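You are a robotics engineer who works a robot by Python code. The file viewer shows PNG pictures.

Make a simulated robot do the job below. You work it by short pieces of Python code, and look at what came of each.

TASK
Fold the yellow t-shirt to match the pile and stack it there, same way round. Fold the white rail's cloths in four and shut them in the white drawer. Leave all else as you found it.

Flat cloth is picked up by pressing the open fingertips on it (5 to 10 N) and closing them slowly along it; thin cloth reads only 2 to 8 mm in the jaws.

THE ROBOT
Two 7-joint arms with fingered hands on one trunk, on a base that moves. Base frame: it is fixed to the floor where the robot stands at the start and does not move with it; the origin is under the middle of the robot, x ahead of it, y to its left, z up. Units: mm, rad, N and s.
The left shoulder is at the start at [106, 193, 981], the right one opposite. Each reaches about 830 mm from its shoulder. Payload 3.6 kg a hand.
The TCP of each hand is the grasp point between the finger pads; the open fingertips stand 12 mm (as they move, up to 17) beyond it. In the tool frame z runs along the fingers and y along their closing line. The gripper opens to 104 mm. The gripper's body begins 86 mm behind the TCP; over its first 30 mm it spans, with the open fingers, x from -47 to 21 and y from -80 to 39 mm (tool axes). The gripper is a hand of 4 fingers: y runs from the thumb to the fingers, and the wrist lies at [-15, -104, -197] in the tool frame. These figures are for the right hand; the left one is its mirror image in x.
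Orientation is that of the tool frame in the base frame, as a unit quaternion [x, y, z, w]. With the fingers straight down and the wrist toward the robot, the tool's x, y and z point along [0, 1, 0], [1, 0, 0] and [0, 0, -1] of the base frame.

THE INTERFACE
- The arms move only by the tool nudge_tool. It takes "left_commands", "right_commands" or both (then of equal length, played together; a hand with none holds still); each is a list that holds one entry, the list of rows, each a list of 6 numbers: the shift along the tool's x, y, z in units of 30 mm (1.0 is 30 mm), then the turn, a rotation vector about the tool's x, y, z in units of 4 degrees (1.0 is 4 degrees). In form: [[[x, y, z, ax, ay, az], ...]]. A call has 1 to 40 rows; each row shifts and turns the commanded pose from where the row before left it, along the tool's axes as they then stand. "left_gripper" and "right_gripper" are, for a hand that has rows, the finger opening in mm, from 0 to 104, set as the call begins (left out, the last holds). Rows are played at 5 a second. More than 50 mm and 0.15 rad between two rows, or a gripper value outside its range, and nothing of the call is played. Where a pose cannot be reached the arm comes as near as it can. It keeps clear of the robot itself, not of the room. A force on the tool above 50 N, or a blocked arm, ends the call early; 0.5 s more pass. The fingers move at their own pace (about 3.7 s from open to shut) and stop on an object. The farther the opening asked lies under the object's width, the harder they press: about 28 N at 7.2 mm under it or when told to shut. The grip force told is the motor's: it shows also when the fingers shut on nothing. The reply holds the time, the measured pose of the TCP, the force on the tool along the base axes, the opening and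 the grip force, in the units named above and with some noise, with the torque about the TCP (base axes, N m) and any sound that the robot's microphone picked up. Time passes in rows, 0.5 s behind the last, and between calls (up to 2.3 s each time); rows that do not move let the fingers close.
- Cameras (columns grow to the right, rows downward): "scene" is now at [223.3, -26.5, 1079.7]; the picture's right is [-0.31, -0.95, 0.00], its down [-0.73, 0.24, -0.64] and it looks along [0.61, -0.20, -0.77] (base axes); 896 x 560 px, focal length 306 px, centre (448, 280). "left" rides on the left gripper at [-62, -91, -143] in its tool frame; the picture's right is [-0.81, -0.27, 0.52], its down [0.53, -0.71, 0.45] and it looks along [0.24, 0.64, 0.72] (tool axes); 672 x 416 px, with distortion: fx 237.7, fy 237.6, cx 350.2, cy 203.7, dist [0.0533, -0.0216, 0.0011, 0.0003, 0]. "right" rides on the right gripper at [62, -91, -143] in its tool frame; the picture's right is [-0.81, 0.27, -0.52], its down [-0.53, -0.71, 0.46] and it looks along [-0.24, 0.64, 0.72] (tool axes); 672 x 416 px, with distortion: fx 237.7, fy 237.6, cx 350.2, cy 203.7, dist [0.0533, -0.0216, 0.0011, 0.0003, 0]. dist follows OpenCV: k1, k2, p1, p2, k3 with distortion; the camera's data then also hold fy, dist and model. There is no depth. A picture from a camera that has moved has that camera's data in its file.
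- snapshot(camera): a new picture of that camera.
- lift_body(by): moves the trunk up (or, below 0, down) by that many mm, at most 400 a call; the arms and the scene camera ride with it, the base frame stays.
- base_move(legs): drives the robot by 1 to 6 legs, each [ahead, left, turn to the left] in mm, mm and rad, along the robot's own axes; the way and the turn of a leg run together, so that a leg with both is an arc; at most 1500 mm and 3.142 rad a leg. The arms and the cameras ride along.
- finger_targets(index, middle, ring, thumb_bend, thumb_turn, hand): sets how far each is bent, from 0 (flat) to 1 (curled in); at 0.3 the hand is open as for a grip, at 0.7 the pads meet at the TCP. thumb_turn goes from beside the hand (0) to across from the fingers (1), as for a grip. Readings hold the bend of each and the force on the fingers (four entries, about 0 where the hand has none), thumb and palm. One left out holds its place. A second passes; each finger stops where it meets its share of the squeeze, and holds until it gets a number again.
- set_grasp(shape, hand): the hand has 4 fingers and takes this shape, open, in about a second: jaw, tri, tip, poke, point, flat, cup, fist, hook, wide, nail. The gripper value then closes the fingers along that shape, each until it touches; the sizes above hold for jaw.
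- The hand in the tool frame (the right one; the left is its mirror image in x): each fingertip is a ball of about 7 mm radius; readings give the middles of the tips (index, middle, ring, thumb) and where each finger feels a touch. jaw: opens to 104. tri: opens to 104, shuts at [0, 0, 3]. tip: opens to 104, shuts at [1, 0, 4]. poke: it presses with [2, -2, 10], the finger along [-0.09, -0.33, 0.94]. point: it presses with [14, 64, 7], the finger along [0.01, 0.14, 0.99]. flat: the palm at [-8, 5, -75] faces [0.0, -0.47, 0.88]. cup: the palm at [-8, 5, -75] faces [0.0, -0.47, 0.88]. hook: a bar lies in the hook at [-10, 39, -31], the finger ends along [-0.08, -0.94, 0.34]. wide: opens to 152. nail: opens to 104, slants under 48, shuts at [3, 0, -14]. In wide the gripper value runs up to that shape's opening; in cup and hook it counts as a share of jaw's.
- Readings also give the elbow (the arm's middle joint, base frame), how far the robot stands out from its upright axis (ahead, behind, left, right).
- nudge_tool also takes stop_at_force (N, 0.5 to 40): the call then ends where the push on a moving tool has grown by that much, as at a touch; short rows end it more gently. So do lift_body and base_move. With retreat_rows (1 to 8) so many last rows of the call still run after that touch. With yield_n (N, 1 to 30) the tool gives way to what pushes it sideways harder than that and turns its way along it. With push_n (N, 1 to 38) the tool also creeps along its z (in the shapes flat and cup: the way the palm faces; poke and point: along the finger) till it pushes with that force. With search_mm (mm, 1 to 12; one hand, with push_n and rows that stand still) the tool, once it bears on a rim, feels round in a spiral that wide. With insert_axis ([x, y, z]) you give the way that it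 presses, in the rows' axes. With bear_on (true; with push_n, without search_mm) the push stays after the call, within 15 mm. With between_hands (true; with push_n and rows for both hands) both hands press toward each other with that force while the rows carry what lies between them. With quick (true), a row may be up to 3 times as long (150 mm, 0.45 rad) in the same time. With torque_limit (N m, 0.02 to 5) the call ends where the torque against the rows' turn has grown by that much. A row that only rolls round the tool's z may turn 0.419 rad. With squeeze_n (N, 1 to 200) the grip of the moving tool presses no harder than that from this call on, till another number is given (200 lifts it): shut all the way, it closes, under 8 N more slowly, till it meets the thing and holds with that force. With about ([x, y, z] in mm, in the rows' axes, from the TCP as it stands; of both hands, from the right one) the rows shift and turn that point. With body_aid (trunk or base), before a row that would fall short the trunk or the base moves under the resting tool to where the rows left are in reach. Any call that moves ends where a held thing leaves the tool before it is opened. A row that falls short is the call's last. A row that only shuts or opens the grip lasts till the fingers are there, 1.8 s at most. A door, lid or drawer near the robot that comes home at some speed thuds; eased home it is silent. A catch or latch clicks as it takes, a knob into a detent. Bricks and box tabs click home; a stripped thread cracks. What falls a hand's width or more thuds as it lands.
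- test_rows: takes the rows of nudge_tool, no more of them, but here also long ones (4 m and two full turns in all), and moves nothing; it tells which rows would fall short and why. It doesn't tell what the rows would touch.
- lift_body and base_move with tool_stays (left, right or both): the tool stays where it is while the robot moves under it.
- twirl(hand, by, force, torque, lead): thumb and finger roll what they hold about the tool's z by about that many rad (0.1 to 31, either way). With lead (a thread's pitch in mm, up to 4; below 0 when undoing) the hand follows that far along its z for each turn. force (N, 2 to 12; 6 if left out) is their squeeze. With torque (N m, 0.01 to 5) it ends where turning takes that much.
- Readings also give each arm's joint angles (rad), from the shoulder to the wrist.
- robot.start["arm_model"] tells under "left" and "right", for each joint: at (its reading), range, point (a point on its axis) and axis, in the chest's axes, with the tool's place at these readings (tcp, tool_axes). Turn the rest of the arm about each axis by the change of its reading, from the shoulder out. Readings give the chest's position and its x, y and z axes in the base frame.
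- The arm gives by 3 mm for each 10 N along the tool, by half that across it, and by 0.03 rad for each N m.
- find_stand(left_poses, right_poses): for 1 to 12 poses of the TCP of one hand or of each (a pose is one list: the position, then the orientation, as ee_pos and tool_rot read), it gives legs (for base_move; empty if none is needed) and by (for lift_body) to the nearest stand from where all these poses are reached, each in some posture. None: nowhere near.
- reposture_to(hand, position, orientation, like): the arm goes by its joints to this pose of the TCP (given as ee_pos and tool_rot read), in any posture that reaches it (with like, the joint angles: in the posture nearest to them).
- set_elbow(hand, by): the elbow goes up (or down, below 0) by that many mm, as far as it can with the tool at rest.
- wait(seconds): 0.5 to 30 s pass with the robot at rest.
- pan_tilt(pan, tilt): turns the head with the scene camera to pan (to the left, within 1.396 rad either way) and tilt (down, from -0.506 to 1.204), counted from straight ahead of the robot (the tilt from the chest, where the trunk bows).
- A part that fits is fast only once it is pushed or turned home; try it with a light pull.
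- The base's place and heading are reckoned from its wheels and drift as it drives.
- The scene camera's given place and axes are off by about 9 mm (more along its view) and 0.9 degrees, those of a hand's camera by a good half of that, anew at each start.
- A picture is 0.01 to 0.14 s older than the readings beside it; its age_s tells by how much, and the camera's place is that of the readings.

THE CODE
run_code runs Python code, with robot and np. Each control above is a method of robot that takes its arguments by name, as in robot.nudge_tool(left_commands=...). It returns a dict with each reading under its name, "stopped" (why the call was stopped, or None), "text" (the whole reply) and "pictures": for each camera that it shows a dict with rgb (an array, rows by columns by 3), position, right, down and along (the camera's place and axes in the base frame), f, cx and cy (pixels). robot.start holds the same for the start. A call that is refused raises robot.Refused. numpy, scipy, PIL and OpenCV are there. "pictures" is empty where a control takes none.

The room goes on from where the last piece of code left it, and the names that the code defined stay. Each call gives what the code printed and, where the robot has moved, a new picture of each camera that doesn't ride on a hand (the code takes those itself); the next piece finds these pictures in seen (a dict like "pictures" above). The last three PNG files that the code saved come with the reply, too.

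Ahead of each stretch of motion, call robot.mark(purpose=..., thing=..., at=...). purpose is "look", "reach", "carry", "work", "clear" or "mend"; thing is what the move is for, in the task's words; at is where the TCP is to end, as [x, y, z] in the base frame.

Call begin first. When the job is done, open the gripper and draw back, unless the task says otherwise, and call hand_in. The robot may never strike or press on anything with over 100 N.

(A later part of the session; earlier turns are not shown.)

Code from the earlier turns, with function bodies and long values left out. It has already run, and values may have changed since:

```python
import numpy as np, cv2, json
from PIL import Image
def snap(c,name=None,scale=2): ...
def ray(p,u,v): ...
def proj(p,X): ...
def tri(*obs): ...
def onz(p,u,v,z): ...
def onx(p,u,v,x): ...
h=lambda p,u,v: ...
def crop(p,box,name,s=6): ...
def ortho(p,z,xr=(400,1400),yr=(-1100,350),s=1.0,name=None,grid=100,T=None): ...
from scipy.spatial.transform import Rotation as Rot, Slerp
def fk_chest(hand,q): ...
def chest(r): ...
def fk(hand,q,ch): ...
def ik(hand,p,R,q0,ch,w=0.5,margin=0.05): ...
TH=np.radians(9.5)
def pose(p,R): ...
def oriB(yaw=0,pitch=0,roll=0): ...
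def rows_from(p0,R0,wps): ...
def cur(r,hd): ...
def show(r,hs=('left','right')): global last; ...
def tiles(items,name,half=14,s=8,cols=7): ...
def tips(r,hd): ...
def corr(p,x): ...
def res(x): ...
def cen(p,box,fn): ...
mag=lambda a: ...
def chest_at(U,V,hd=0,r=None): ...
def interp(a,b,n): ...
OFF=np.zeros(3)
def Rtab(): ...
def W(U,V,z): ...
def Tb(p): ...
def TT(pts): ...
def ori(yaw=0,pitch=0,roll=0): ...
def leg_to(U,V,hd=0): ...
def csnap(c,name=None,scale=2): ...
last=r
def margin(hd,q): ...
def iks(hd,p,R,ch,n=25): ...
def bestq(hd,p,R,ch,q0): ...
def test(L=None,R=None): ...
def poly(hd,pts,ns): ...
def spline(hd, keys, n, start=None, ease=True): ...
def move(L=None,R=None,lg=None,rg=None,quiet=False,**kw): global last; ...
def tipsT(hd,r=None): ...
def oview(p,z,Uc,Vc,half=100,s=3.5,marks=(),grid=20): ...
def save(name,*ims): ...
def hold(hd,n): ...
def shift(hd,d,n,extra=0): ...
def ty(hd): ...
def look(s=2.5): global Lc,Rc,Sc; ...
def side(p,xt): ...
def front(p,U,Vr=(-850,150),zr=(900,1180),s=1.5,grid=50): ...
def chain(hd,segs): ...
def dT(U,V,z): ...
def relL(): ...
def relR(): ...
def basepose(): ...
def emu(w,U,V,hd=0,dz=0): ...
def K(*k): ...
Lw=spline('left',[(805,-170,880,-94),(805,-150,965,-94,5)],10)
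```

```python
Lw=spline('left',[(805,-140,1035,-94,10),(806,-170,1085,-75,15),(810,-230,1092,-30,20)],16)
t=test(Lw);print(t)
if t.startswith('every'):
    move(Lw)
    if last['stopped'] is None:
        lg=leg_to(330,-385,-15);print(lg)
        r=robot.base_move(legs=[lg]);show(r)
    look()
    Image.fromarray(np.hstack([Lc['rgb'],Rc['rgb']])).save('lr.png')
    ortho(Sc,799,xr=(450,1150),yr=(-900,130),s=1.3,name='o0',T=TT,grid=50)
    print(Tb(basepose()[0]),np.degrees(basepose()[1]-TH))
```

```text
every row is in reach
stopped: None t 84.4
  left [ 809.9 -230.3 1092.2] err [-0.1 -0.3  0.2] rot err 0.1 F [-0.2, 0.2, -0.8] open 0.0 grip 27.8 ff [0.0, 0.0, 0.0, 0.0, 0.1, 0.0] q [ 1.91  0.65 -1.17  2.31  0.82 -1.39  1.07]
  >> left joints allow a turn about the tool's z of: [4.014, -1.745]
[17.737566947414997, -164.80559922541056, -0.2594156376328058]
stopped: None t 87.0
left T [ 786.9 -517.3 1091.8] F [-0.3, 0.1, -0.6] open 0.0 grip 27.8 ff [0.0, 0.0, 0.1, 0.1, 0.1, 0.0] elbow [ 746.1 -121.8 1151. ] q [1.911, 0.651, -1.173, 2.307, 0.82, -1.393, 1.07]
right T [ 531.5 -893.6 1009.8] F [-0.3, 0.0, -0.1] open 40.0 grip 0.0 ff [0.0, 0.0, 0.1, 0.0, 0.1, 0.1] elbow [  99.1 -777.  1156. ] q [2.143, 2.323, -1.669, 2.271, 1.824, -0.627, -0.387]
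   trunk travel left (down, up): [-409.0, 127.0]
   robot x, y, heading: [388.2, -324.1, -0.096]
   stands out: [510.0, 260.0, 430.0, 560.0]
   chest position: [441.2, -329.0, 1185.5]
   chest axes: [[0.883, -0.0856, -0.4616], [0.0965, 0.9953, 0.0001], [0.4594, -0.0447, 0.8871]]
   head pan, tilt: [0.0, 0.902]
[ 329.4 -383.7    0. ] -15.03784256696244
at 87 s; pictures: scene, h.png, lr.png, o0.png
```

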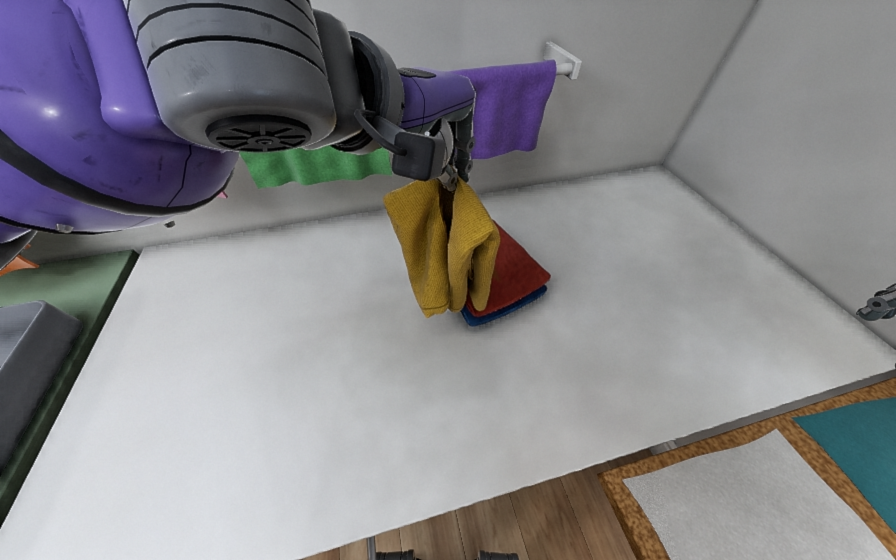

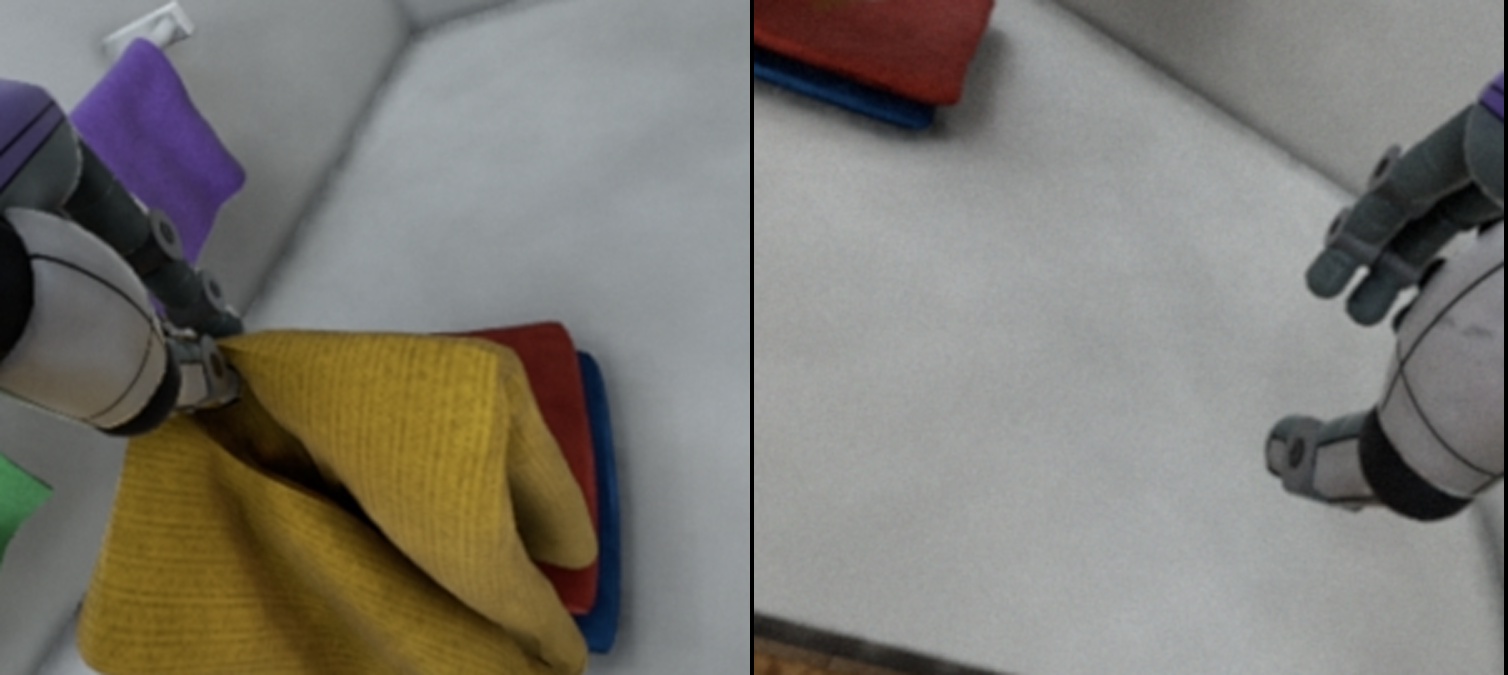

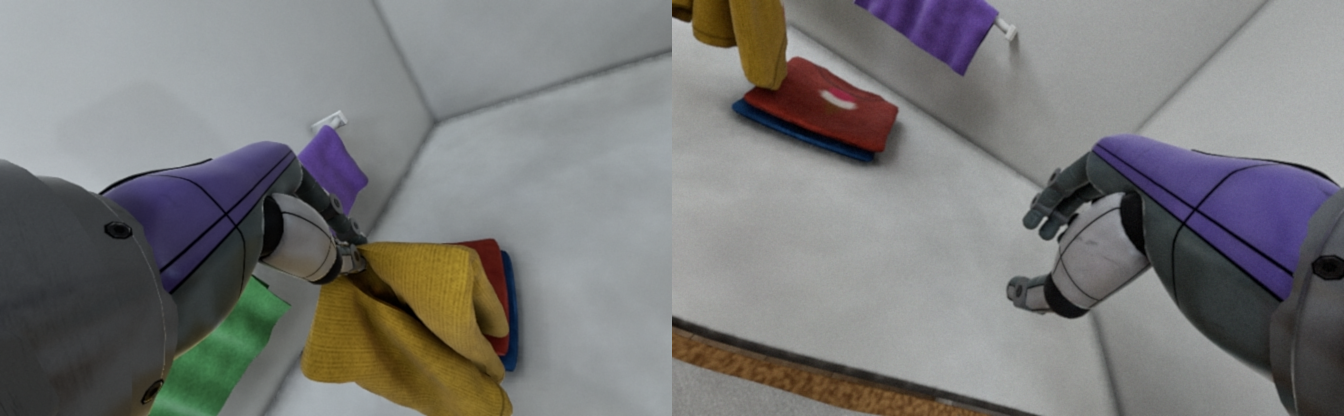

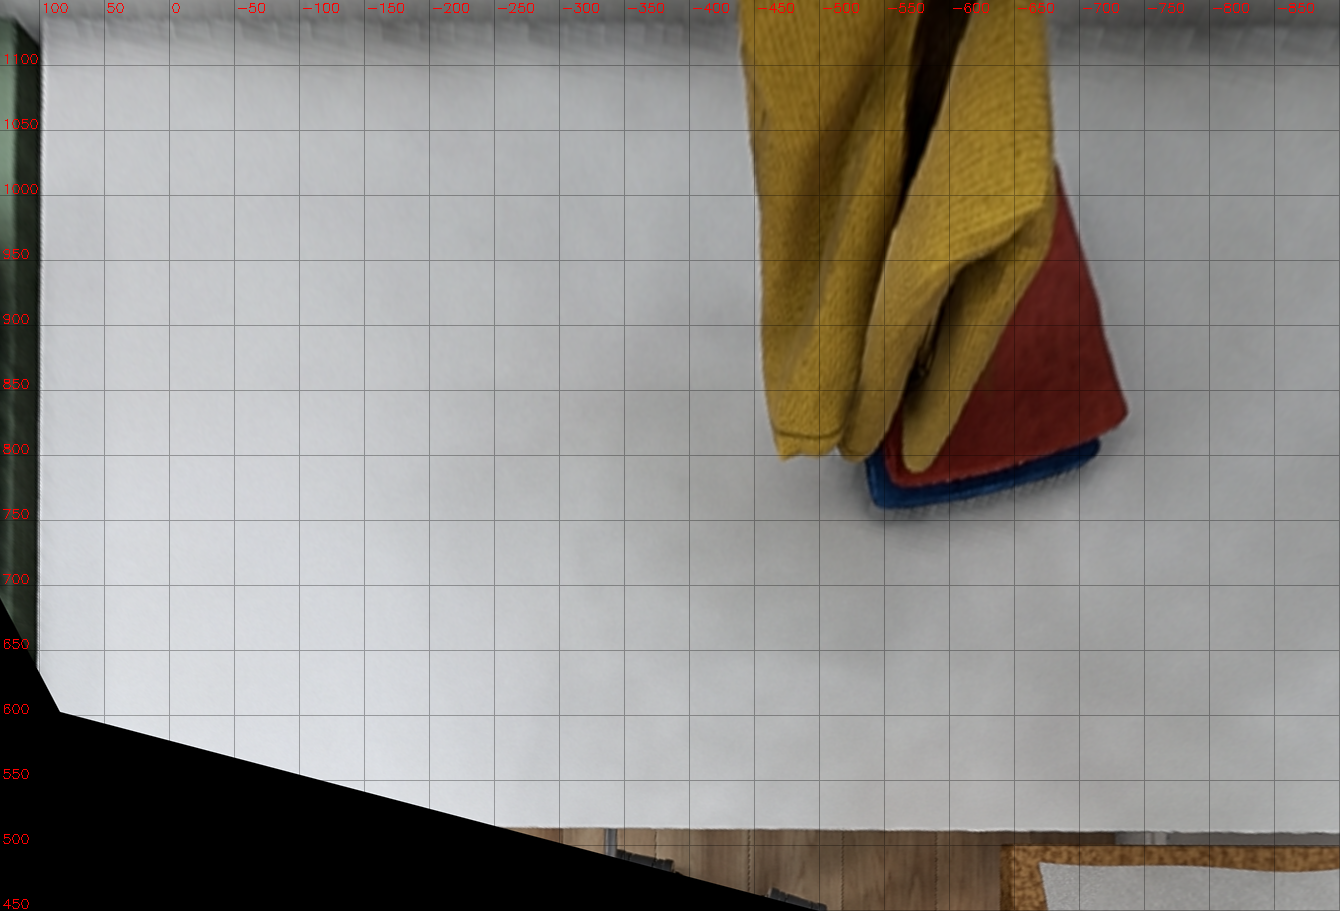

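```python
crop(Sc,(365,160,565,340),'c1',5);crop(Lc,(280,210,540,416),'c2',4);crop(Rc,(0,0,260,180),'c3',4)
print(Tb(Lc['position']),Tb(Rc['position']),Tb(Sc['position']))
X,e=tri((Sc,498,234),(Lc,477,251));print('right fold corner',Tb(X),e)
X,e=tri((Sc,385,195),(Lc,305,378));print('left fold corner',Tb(X),e)
X,e=tri((Sc,481,311),(Lc,504,336),(Rc,103,88));print('right shoulder',Tb(X),e)
X,e=tri((Sc,456,311),(Lc,508,380),(Rc,85,88));print('right hem',Tb(X),e)
X,e=tri((Sc,428,317),(Rc,22,38));print('left hem',Tb(X),e)
```

```text
[ 646.8 -464.  1197.3] [ 406.4 -817.  1108.1] [ 502.  -435.9 1282.8]
right fold corner [ 709.2 -541.7 1070.3] [0.0, 0.0]
left fold corner [ 748.8 -440.7 1106.1] [2.4, 2.4]
right shoulder [ 761.9 -565.2  855. ] [10.5, 4.9, 14.9]
right hem [ 771.  -530.2  834. ] [10.7, 19.5, 19.9]
left hem [ 765.5 -472.3  864.8] [7.3, 7.3]
at 87 s; pictures: c1.png, c2.png, c3.png
```

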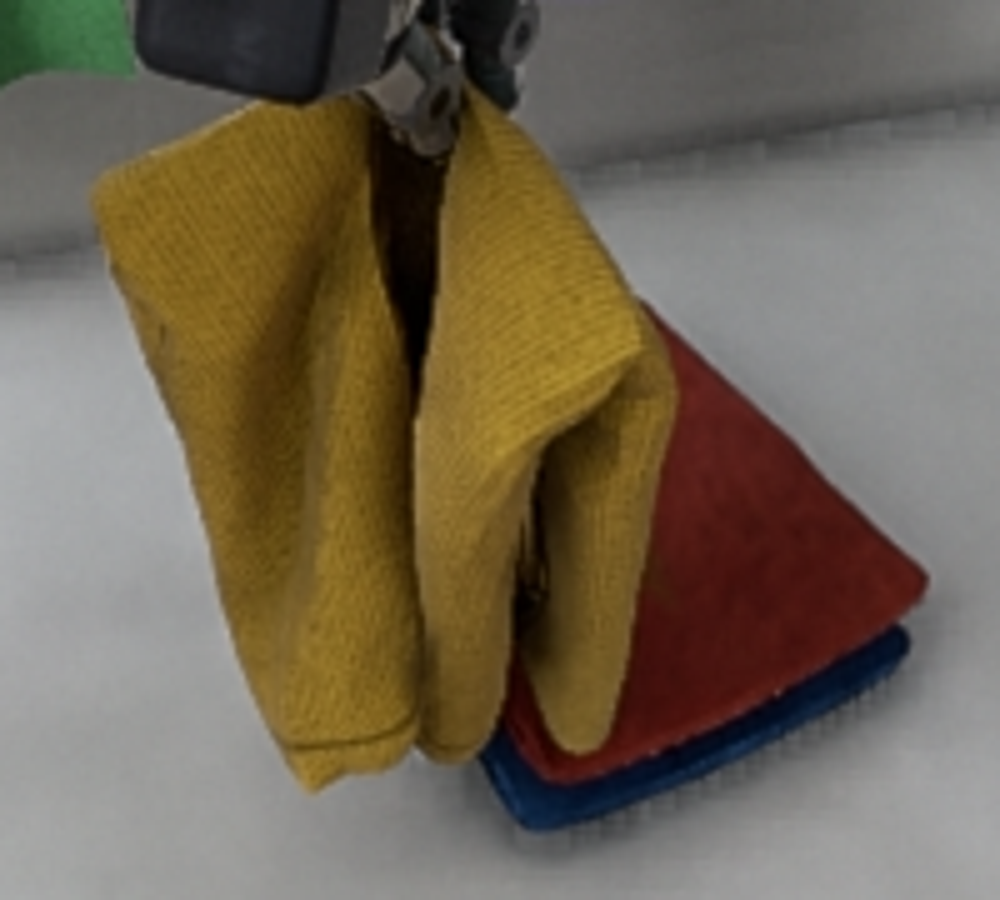

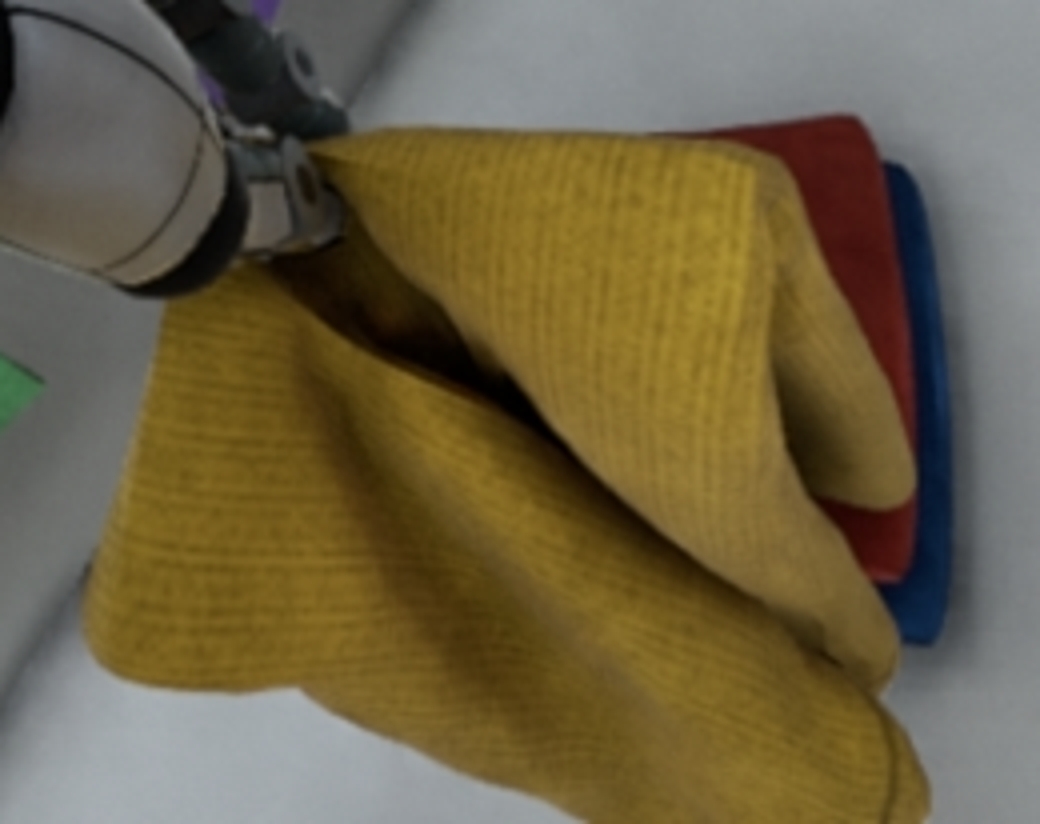

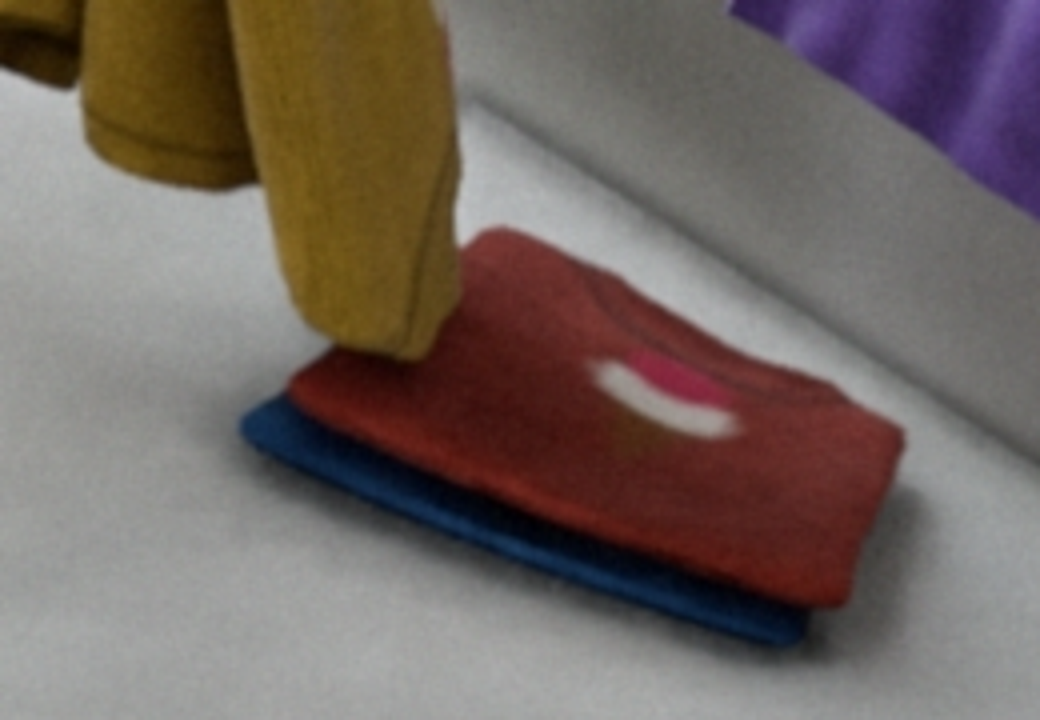

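```python
robot.mark(purpose="carry", thing="folded yellow t-shirt, turn it chest up beside the pile", at=W(765,-392,826).tolist())
ax=np.array([np.cos(np.radians(15)),np.sin(np.radians(15))])
def al(o,s,lat=0): return (o[0]+ax[0]*s-ax[1]*lat,o[1]+ax[1]*s+ax[0]*lat)
o=(765,-390)
Lw=spline('left',[(880,-420,1090,-20,15),(*al(o,200),1060,0,12)],12)
Lw+=spline('left',[(*al(o,190),1025,3,12),(*al(o,140),990,6,12),(*al(o,75),935,10,12),(*al(o,25),875,12,10),(*al(o,0),828,12,8)],20,start=Lw[-1])
t=test(Lw);print(t)
if t.startswith('every'):
    move(Lw);look()
    save('o0',ortho(Sc,815,xr=(680,1030),yr=(-560,-200),s=2,T=TT,grid=50),oview(Lc,815,850,-370,half=160,s=2.2))
    Image.fromarray(np.hstack([Lc['rgb'],Rc['rgb']])).save('lr.png')
```

```text
every row is in reach
stopped: None t 94.5
  left [ 764.9 -390.7  828.1] err [-0.1 -0.7  0.1] rot err 0.3 F [0.0, 0.5, 1.0] open 0.0 grip 27.7 ff [0.0, 0.0, 0.0, 0.0, 0.0, 0.0] q [ 1.4   0.62 -1.56  2.25  0.2  -1.96  1.92]
  >> left joints allow a turn about the tool's z of: [1.745, -0.698]
at 95 s; pictures: scene, h.png, o0.png, lr.png
```

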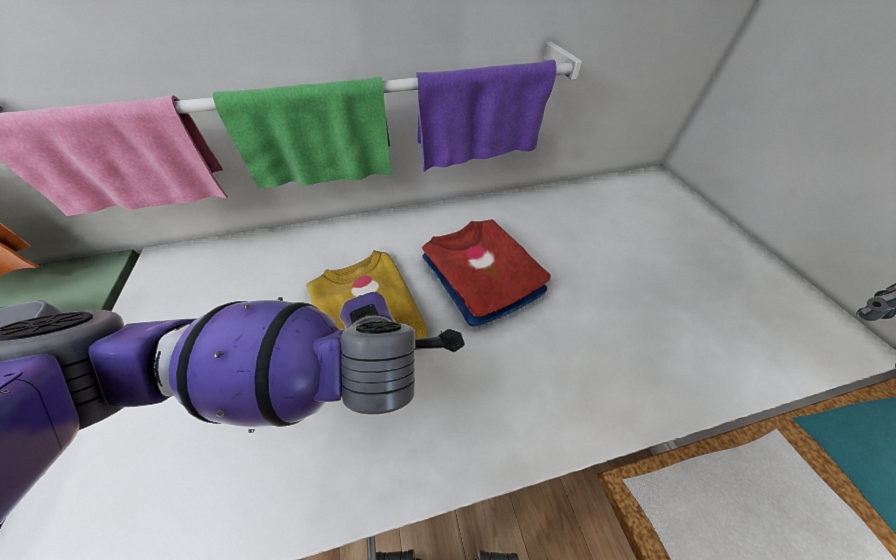

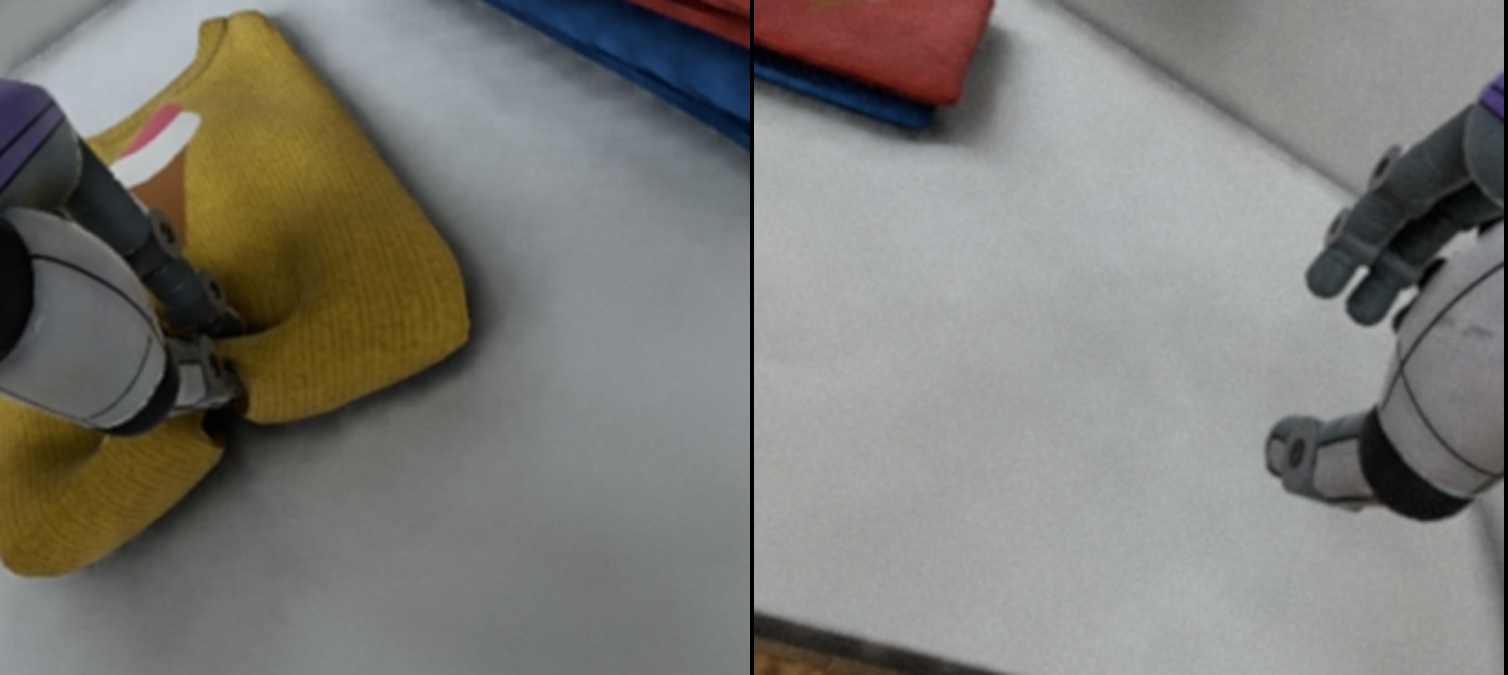

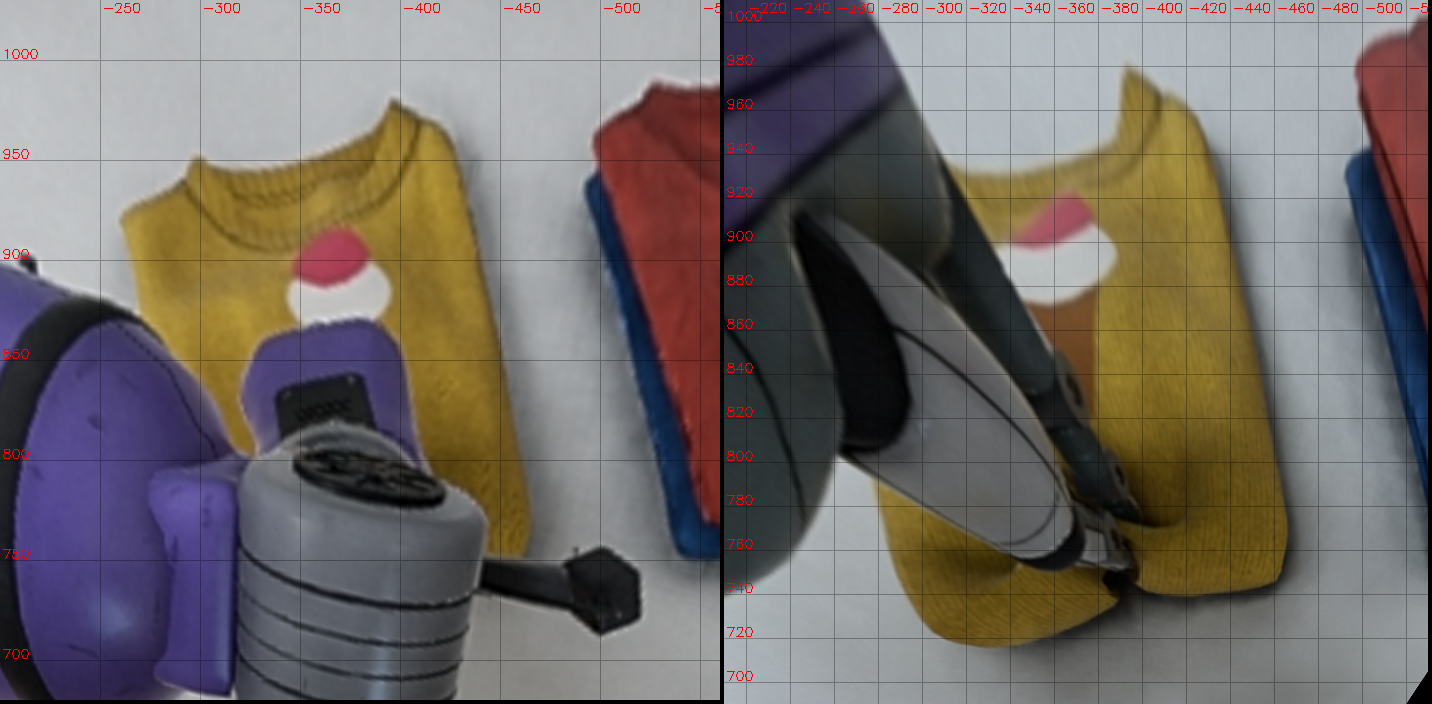

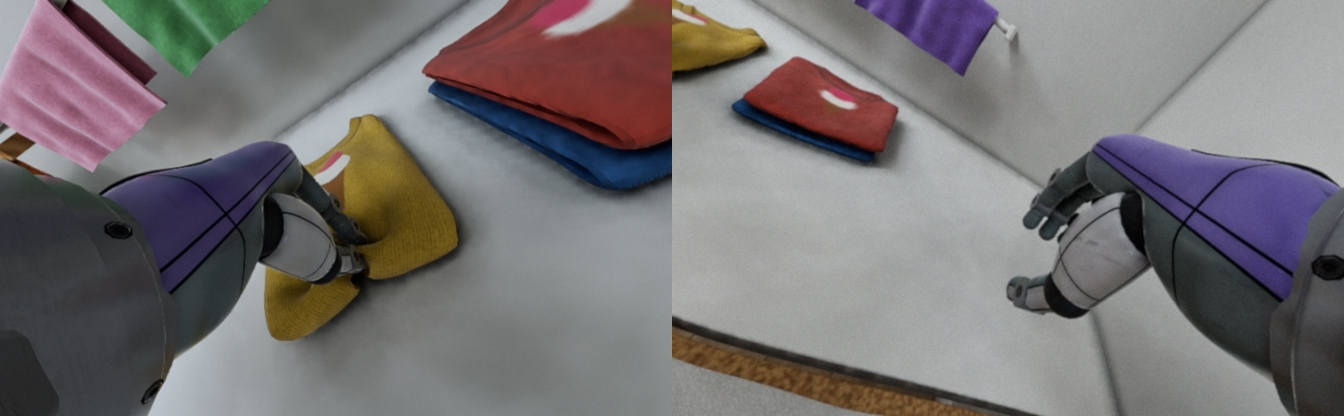

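```python
save('o0',ortho(Sc,837,xr=(720,1040),yr=(-780,-450),s=2,T=TT,grid=50),ortho(Rc,837,xr=(720,1040),yr=(-780,-450),s=2,T=TT,grid=50))
o=(800,-635)
def pilepath():
    Lw=spline('left',[(790,-385,900,8,8),(820,-385,1020,3,10),(850,-430,1105,0,12),(930,-550,1118,2,15),(*al(o,188),1098,3,16)],20)
    Lw+=spline('left',[(*al(o,182),1063,6,16),(*al(o,138),1027,9,14),(*al(o,75),973,13,12),(*al(o,25),913,15,10),(*al(o,0),867,15,8)],20,start=Lw[-1])
    return Lw
Lw=pilepath();print(test(Lw),max(np.linalg.norm(Lw[i+1][0]-Lw[i][0]) for i in range(len(Lw)-1)),Tb(Lw[19][0]))
```

```text
every row is in reach 38.11786073781049 [ 981.6 -586.3 1098. ]
at 95 s; pictures: scene, o0.png
```

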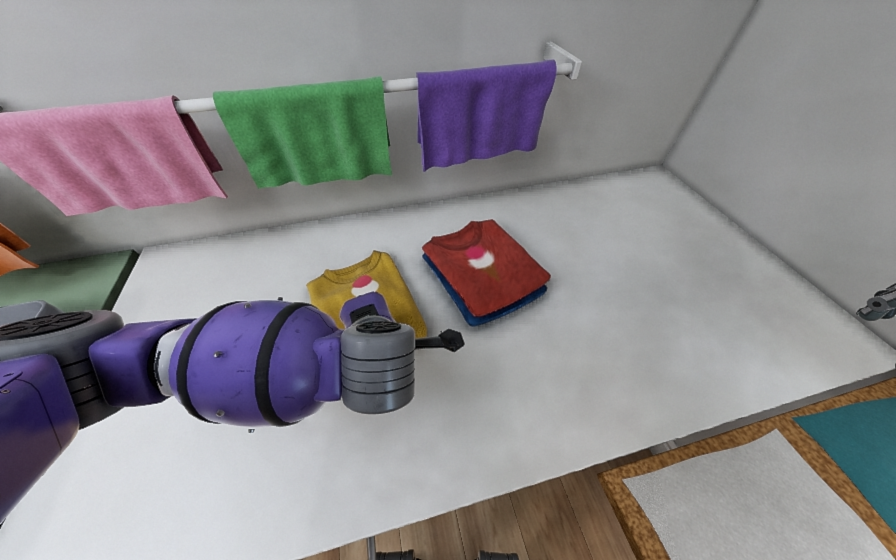

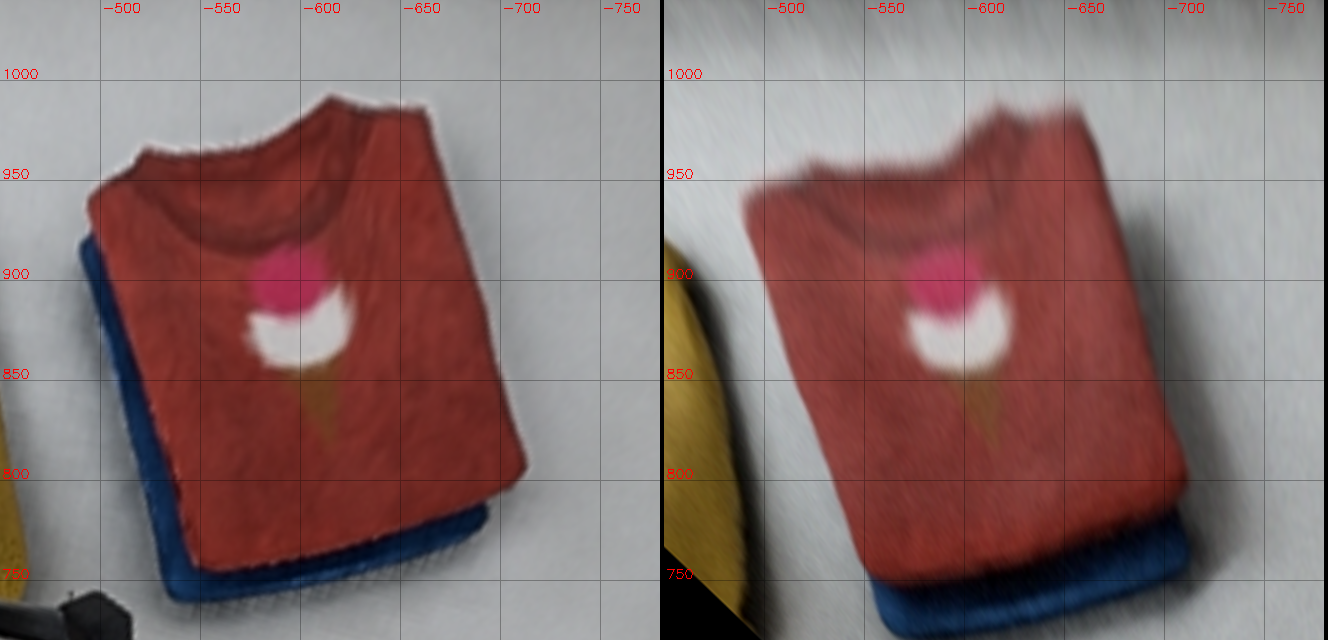

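```python
robot.mark(purpose="carry", thing="folded yellow t-shirt onto the pile", at=W(800,-635,867).tolist())
Lw=spline('left',[(790,-385,900,8,8),(820,-385,1020,3,10),(850,-430,1105,0,12),(930,-550,1118,2,15),(*al(o,184),1100,3,16)],24)
move(Lw);look()
Image.fromarray(np.hstack([Lc['rgb'],Rc['rgb']])).save('lr.png')
crop(Rc,(0,0,300,190),'c3',4)
```

```text
stopped: None t 100.7
  left [ 979.  -587.1 1098.6] err [ 1.3  0.3 -1.4] rot err 0.5 F [-0.4, 0.3, -0.6] open 0.0 grip 28.3 ff [0.1, 0.0, 0.0, 0.1, 0.0, 0.0] q [ 2.21  0.06 -1.55  1.18  0.8  -1.53  1.41]
  >> left joints allow a turn about the tool's z of: [1.745, -0.698]
at 101 s; pictures: scene, h.png, lr.png, c3.png
```

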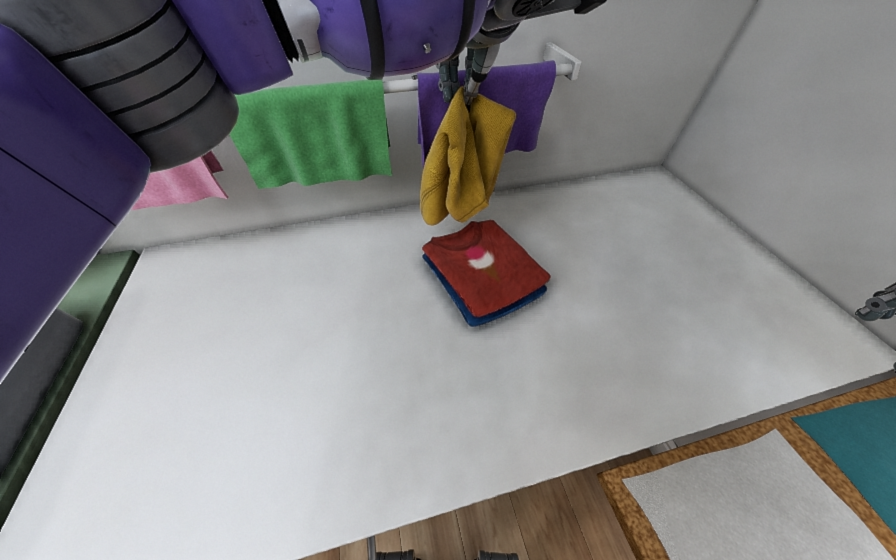

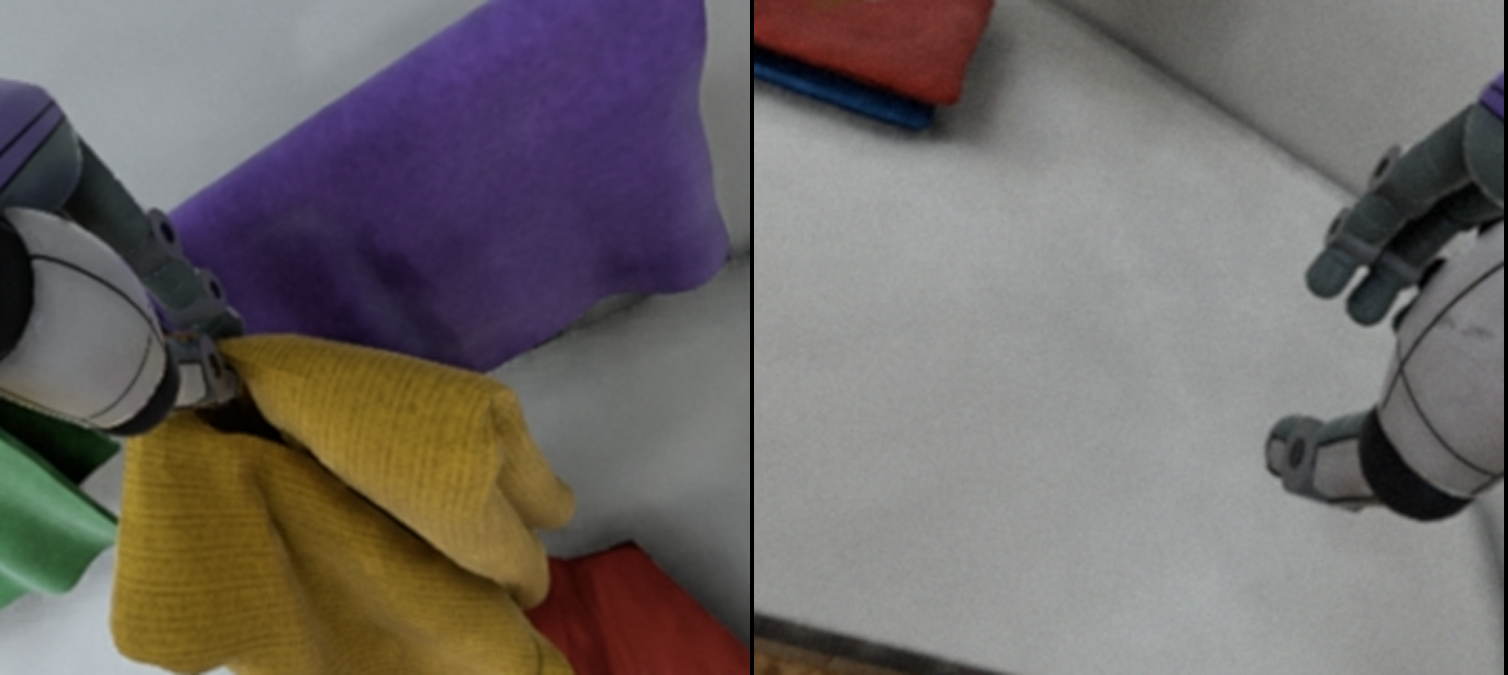

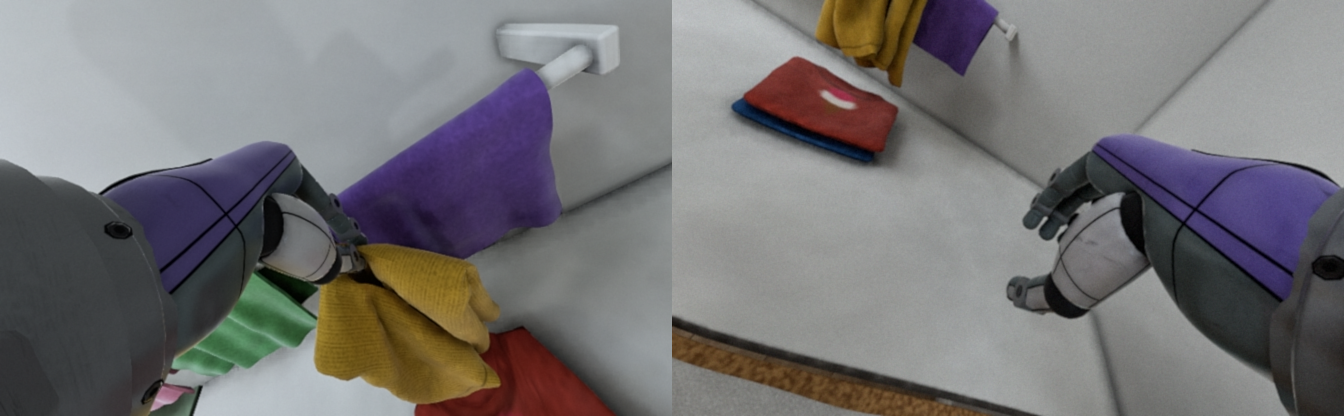

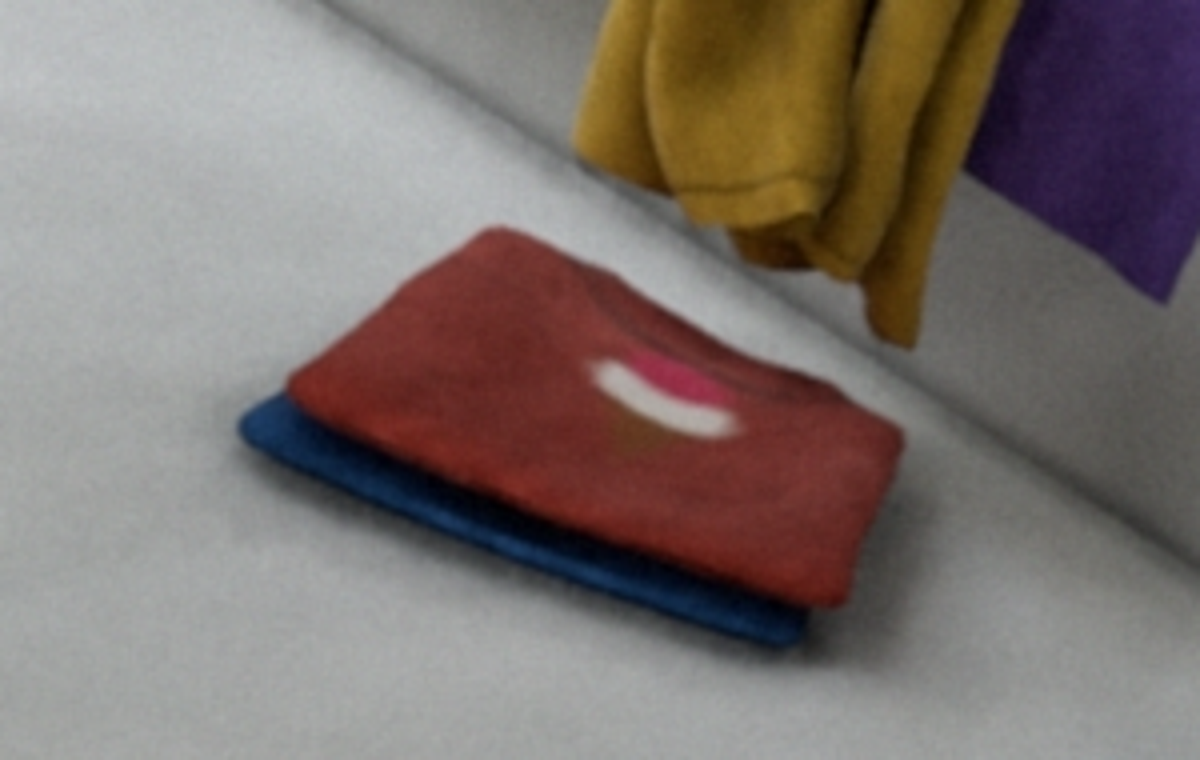

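```python
Lw=spline('left',[(*al(o,180),1063,6,16),(*al(o,138),1027,9,14),(*al(o,75),973,13,12),(*al(o,25),913,15,10),(*al(o,0),868,15,8)],22)
move(Lw);look()
Image.fromarray(np.hstack([Lc['rgb'],Rc['rgb']])).save('lr.png')
save('o0',ortho(Sc,858,xr=(720,1040),yr=(-780,-450),s=2,T=TT,grid=50),cv2.resize(Rc['rgb'][20:180,30:260],None,fx=4,fy=4,interpolation=cv2.INTER_CUBIC))
```

```text
stopped: None t 107.2
  left [ 800.3 -636.3  868.2] err [ 0.3 -1.3  0.2] rot err 0.3 F [0.3, 0.6, 1.1] open 0.0 grip 27.5 ff [0.0, 0.0, 0.0, 0.1, 0.0, 0.0] q [ 1.77 -0.18 -1.68  1.33  0.61 -1.82  2.01]
  >> left joints allow a turn about the tool's z of: [1.745, -0.524]
at 108 s; pictures: scene, h.png, lr.png, o0.png
```

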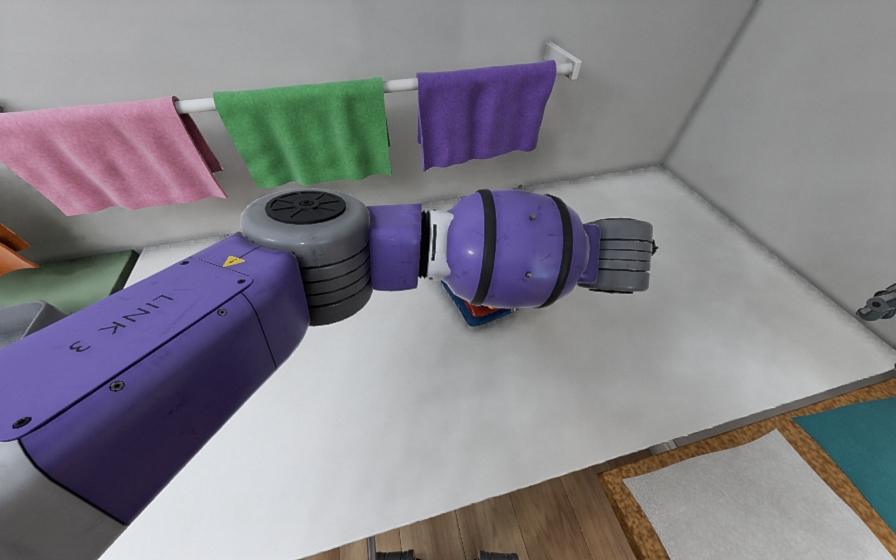

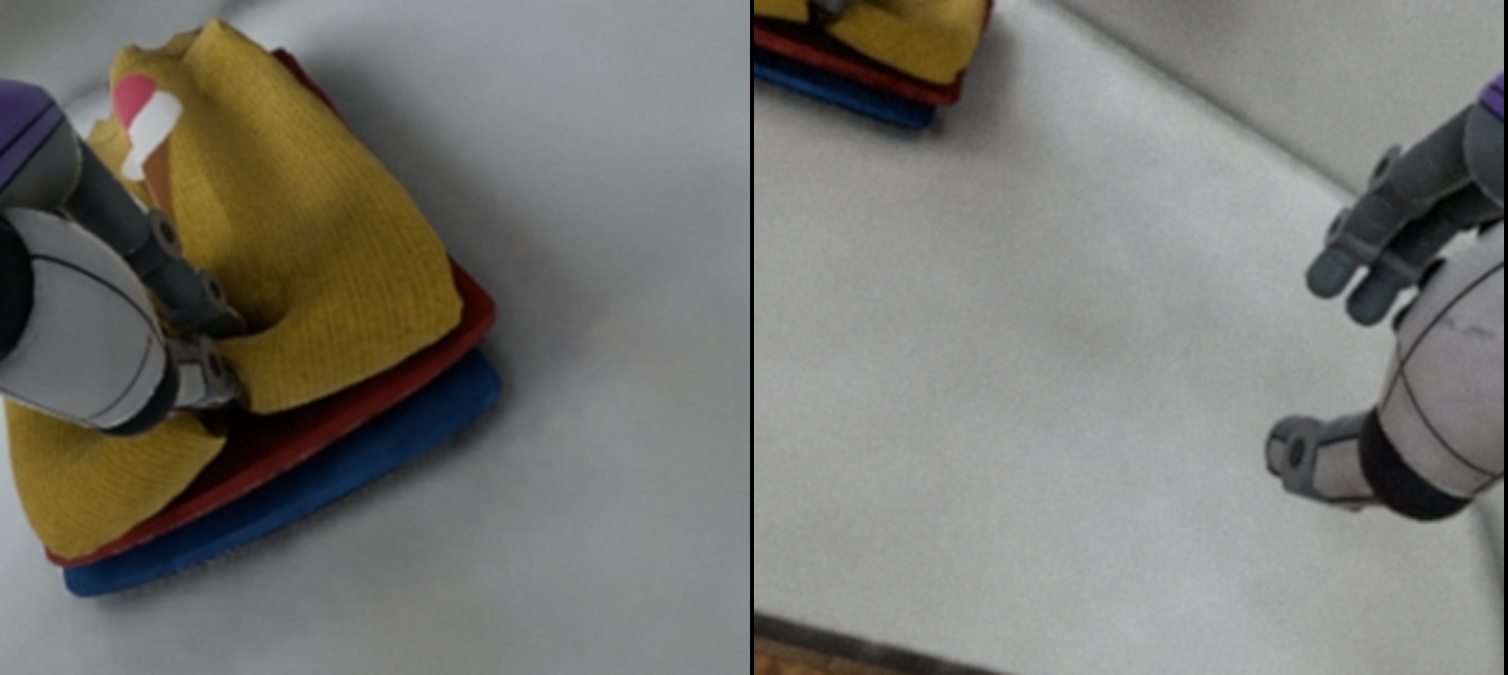

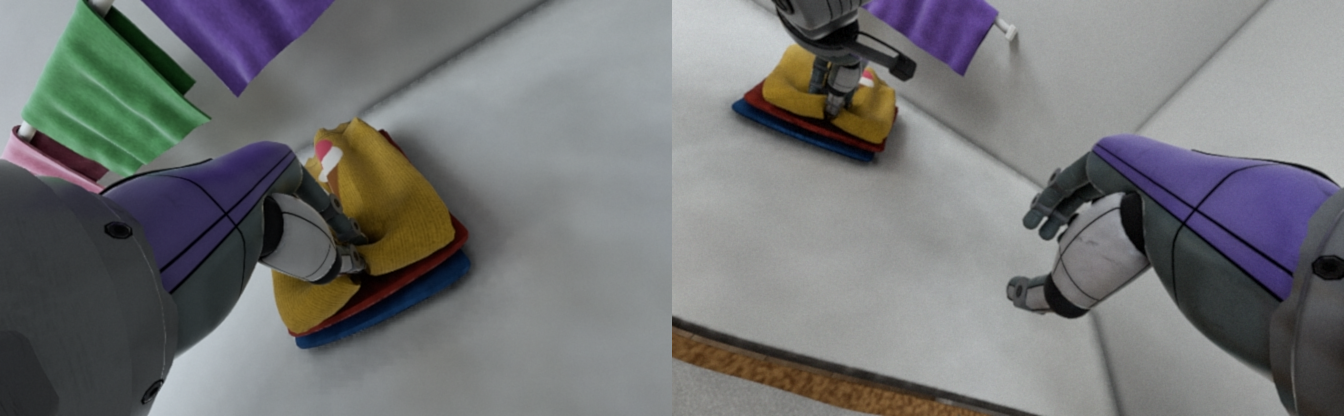

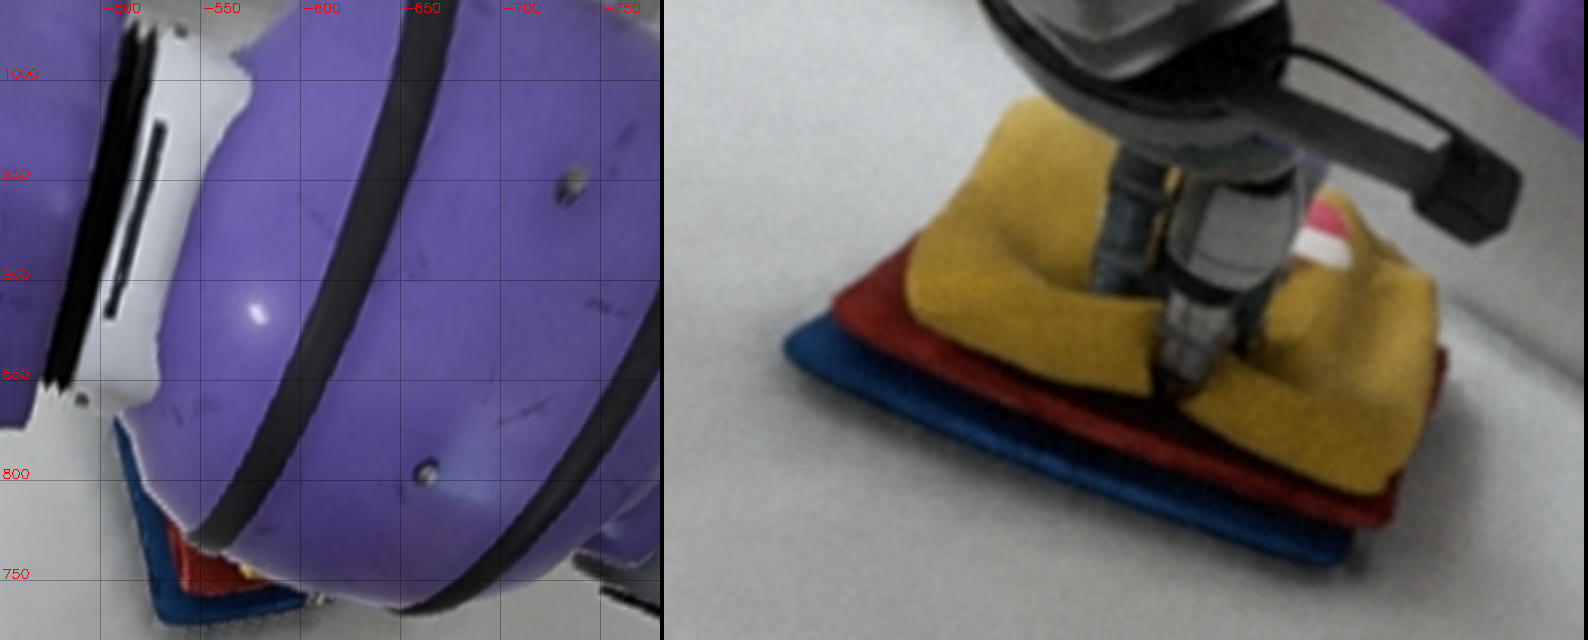

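```python
robot.mark(purpose="clear", thing="folded yellow t-shirt on the pile", at=W(830,-440,960).tolist())
Lw=spline('left',[(*al(o,-18),872,15,8)],5,ease=False)
Lw+=spline('left',[(*al(o,-32),895,15,8),(780,-600,945,5,8),(830,-440,965,-25,8)],13,start=Lw[-1])
t=test(Lw);print(t)
if t.startswith('every'):
    move(Lw,lg=42);look()
    Image.fromarray(np.hstack([Lc['rgb'],Rc['rgb']])).save('lr.png')
    save('o0',ortho(Sc,860,xr=(720,1040),yr=(-780,-450),s=2,T=TT,grid=50),cv2.resize(Rc['rgb'][20:180,30:260],None,fx=4,fy=4,interpolation=cv2.INTER_CUBIC))
    crop(Sc,(390,180,590,340),'c1',5)
```

```text
every row is in reach
stopped: None t 112.0
  left [ 830.4 -438.7  964.4] err [ 0.4  1.3 -0.6] rot err 0.3 F [-0.1, 0.0, -0.1] open 42.8 grip 0.1 ff [0.1, 0.0, 0.1, 0.0, 0.0, 0.1] q [ 2.    0.8  -1.63  2.25  0.71 -1.32  1.4 ]
  >> left joints allow a turn about the tool's z of: [4.014, -1.745]
at 112 s; pictures: scene, lr.png, o0.png, c1.png
```

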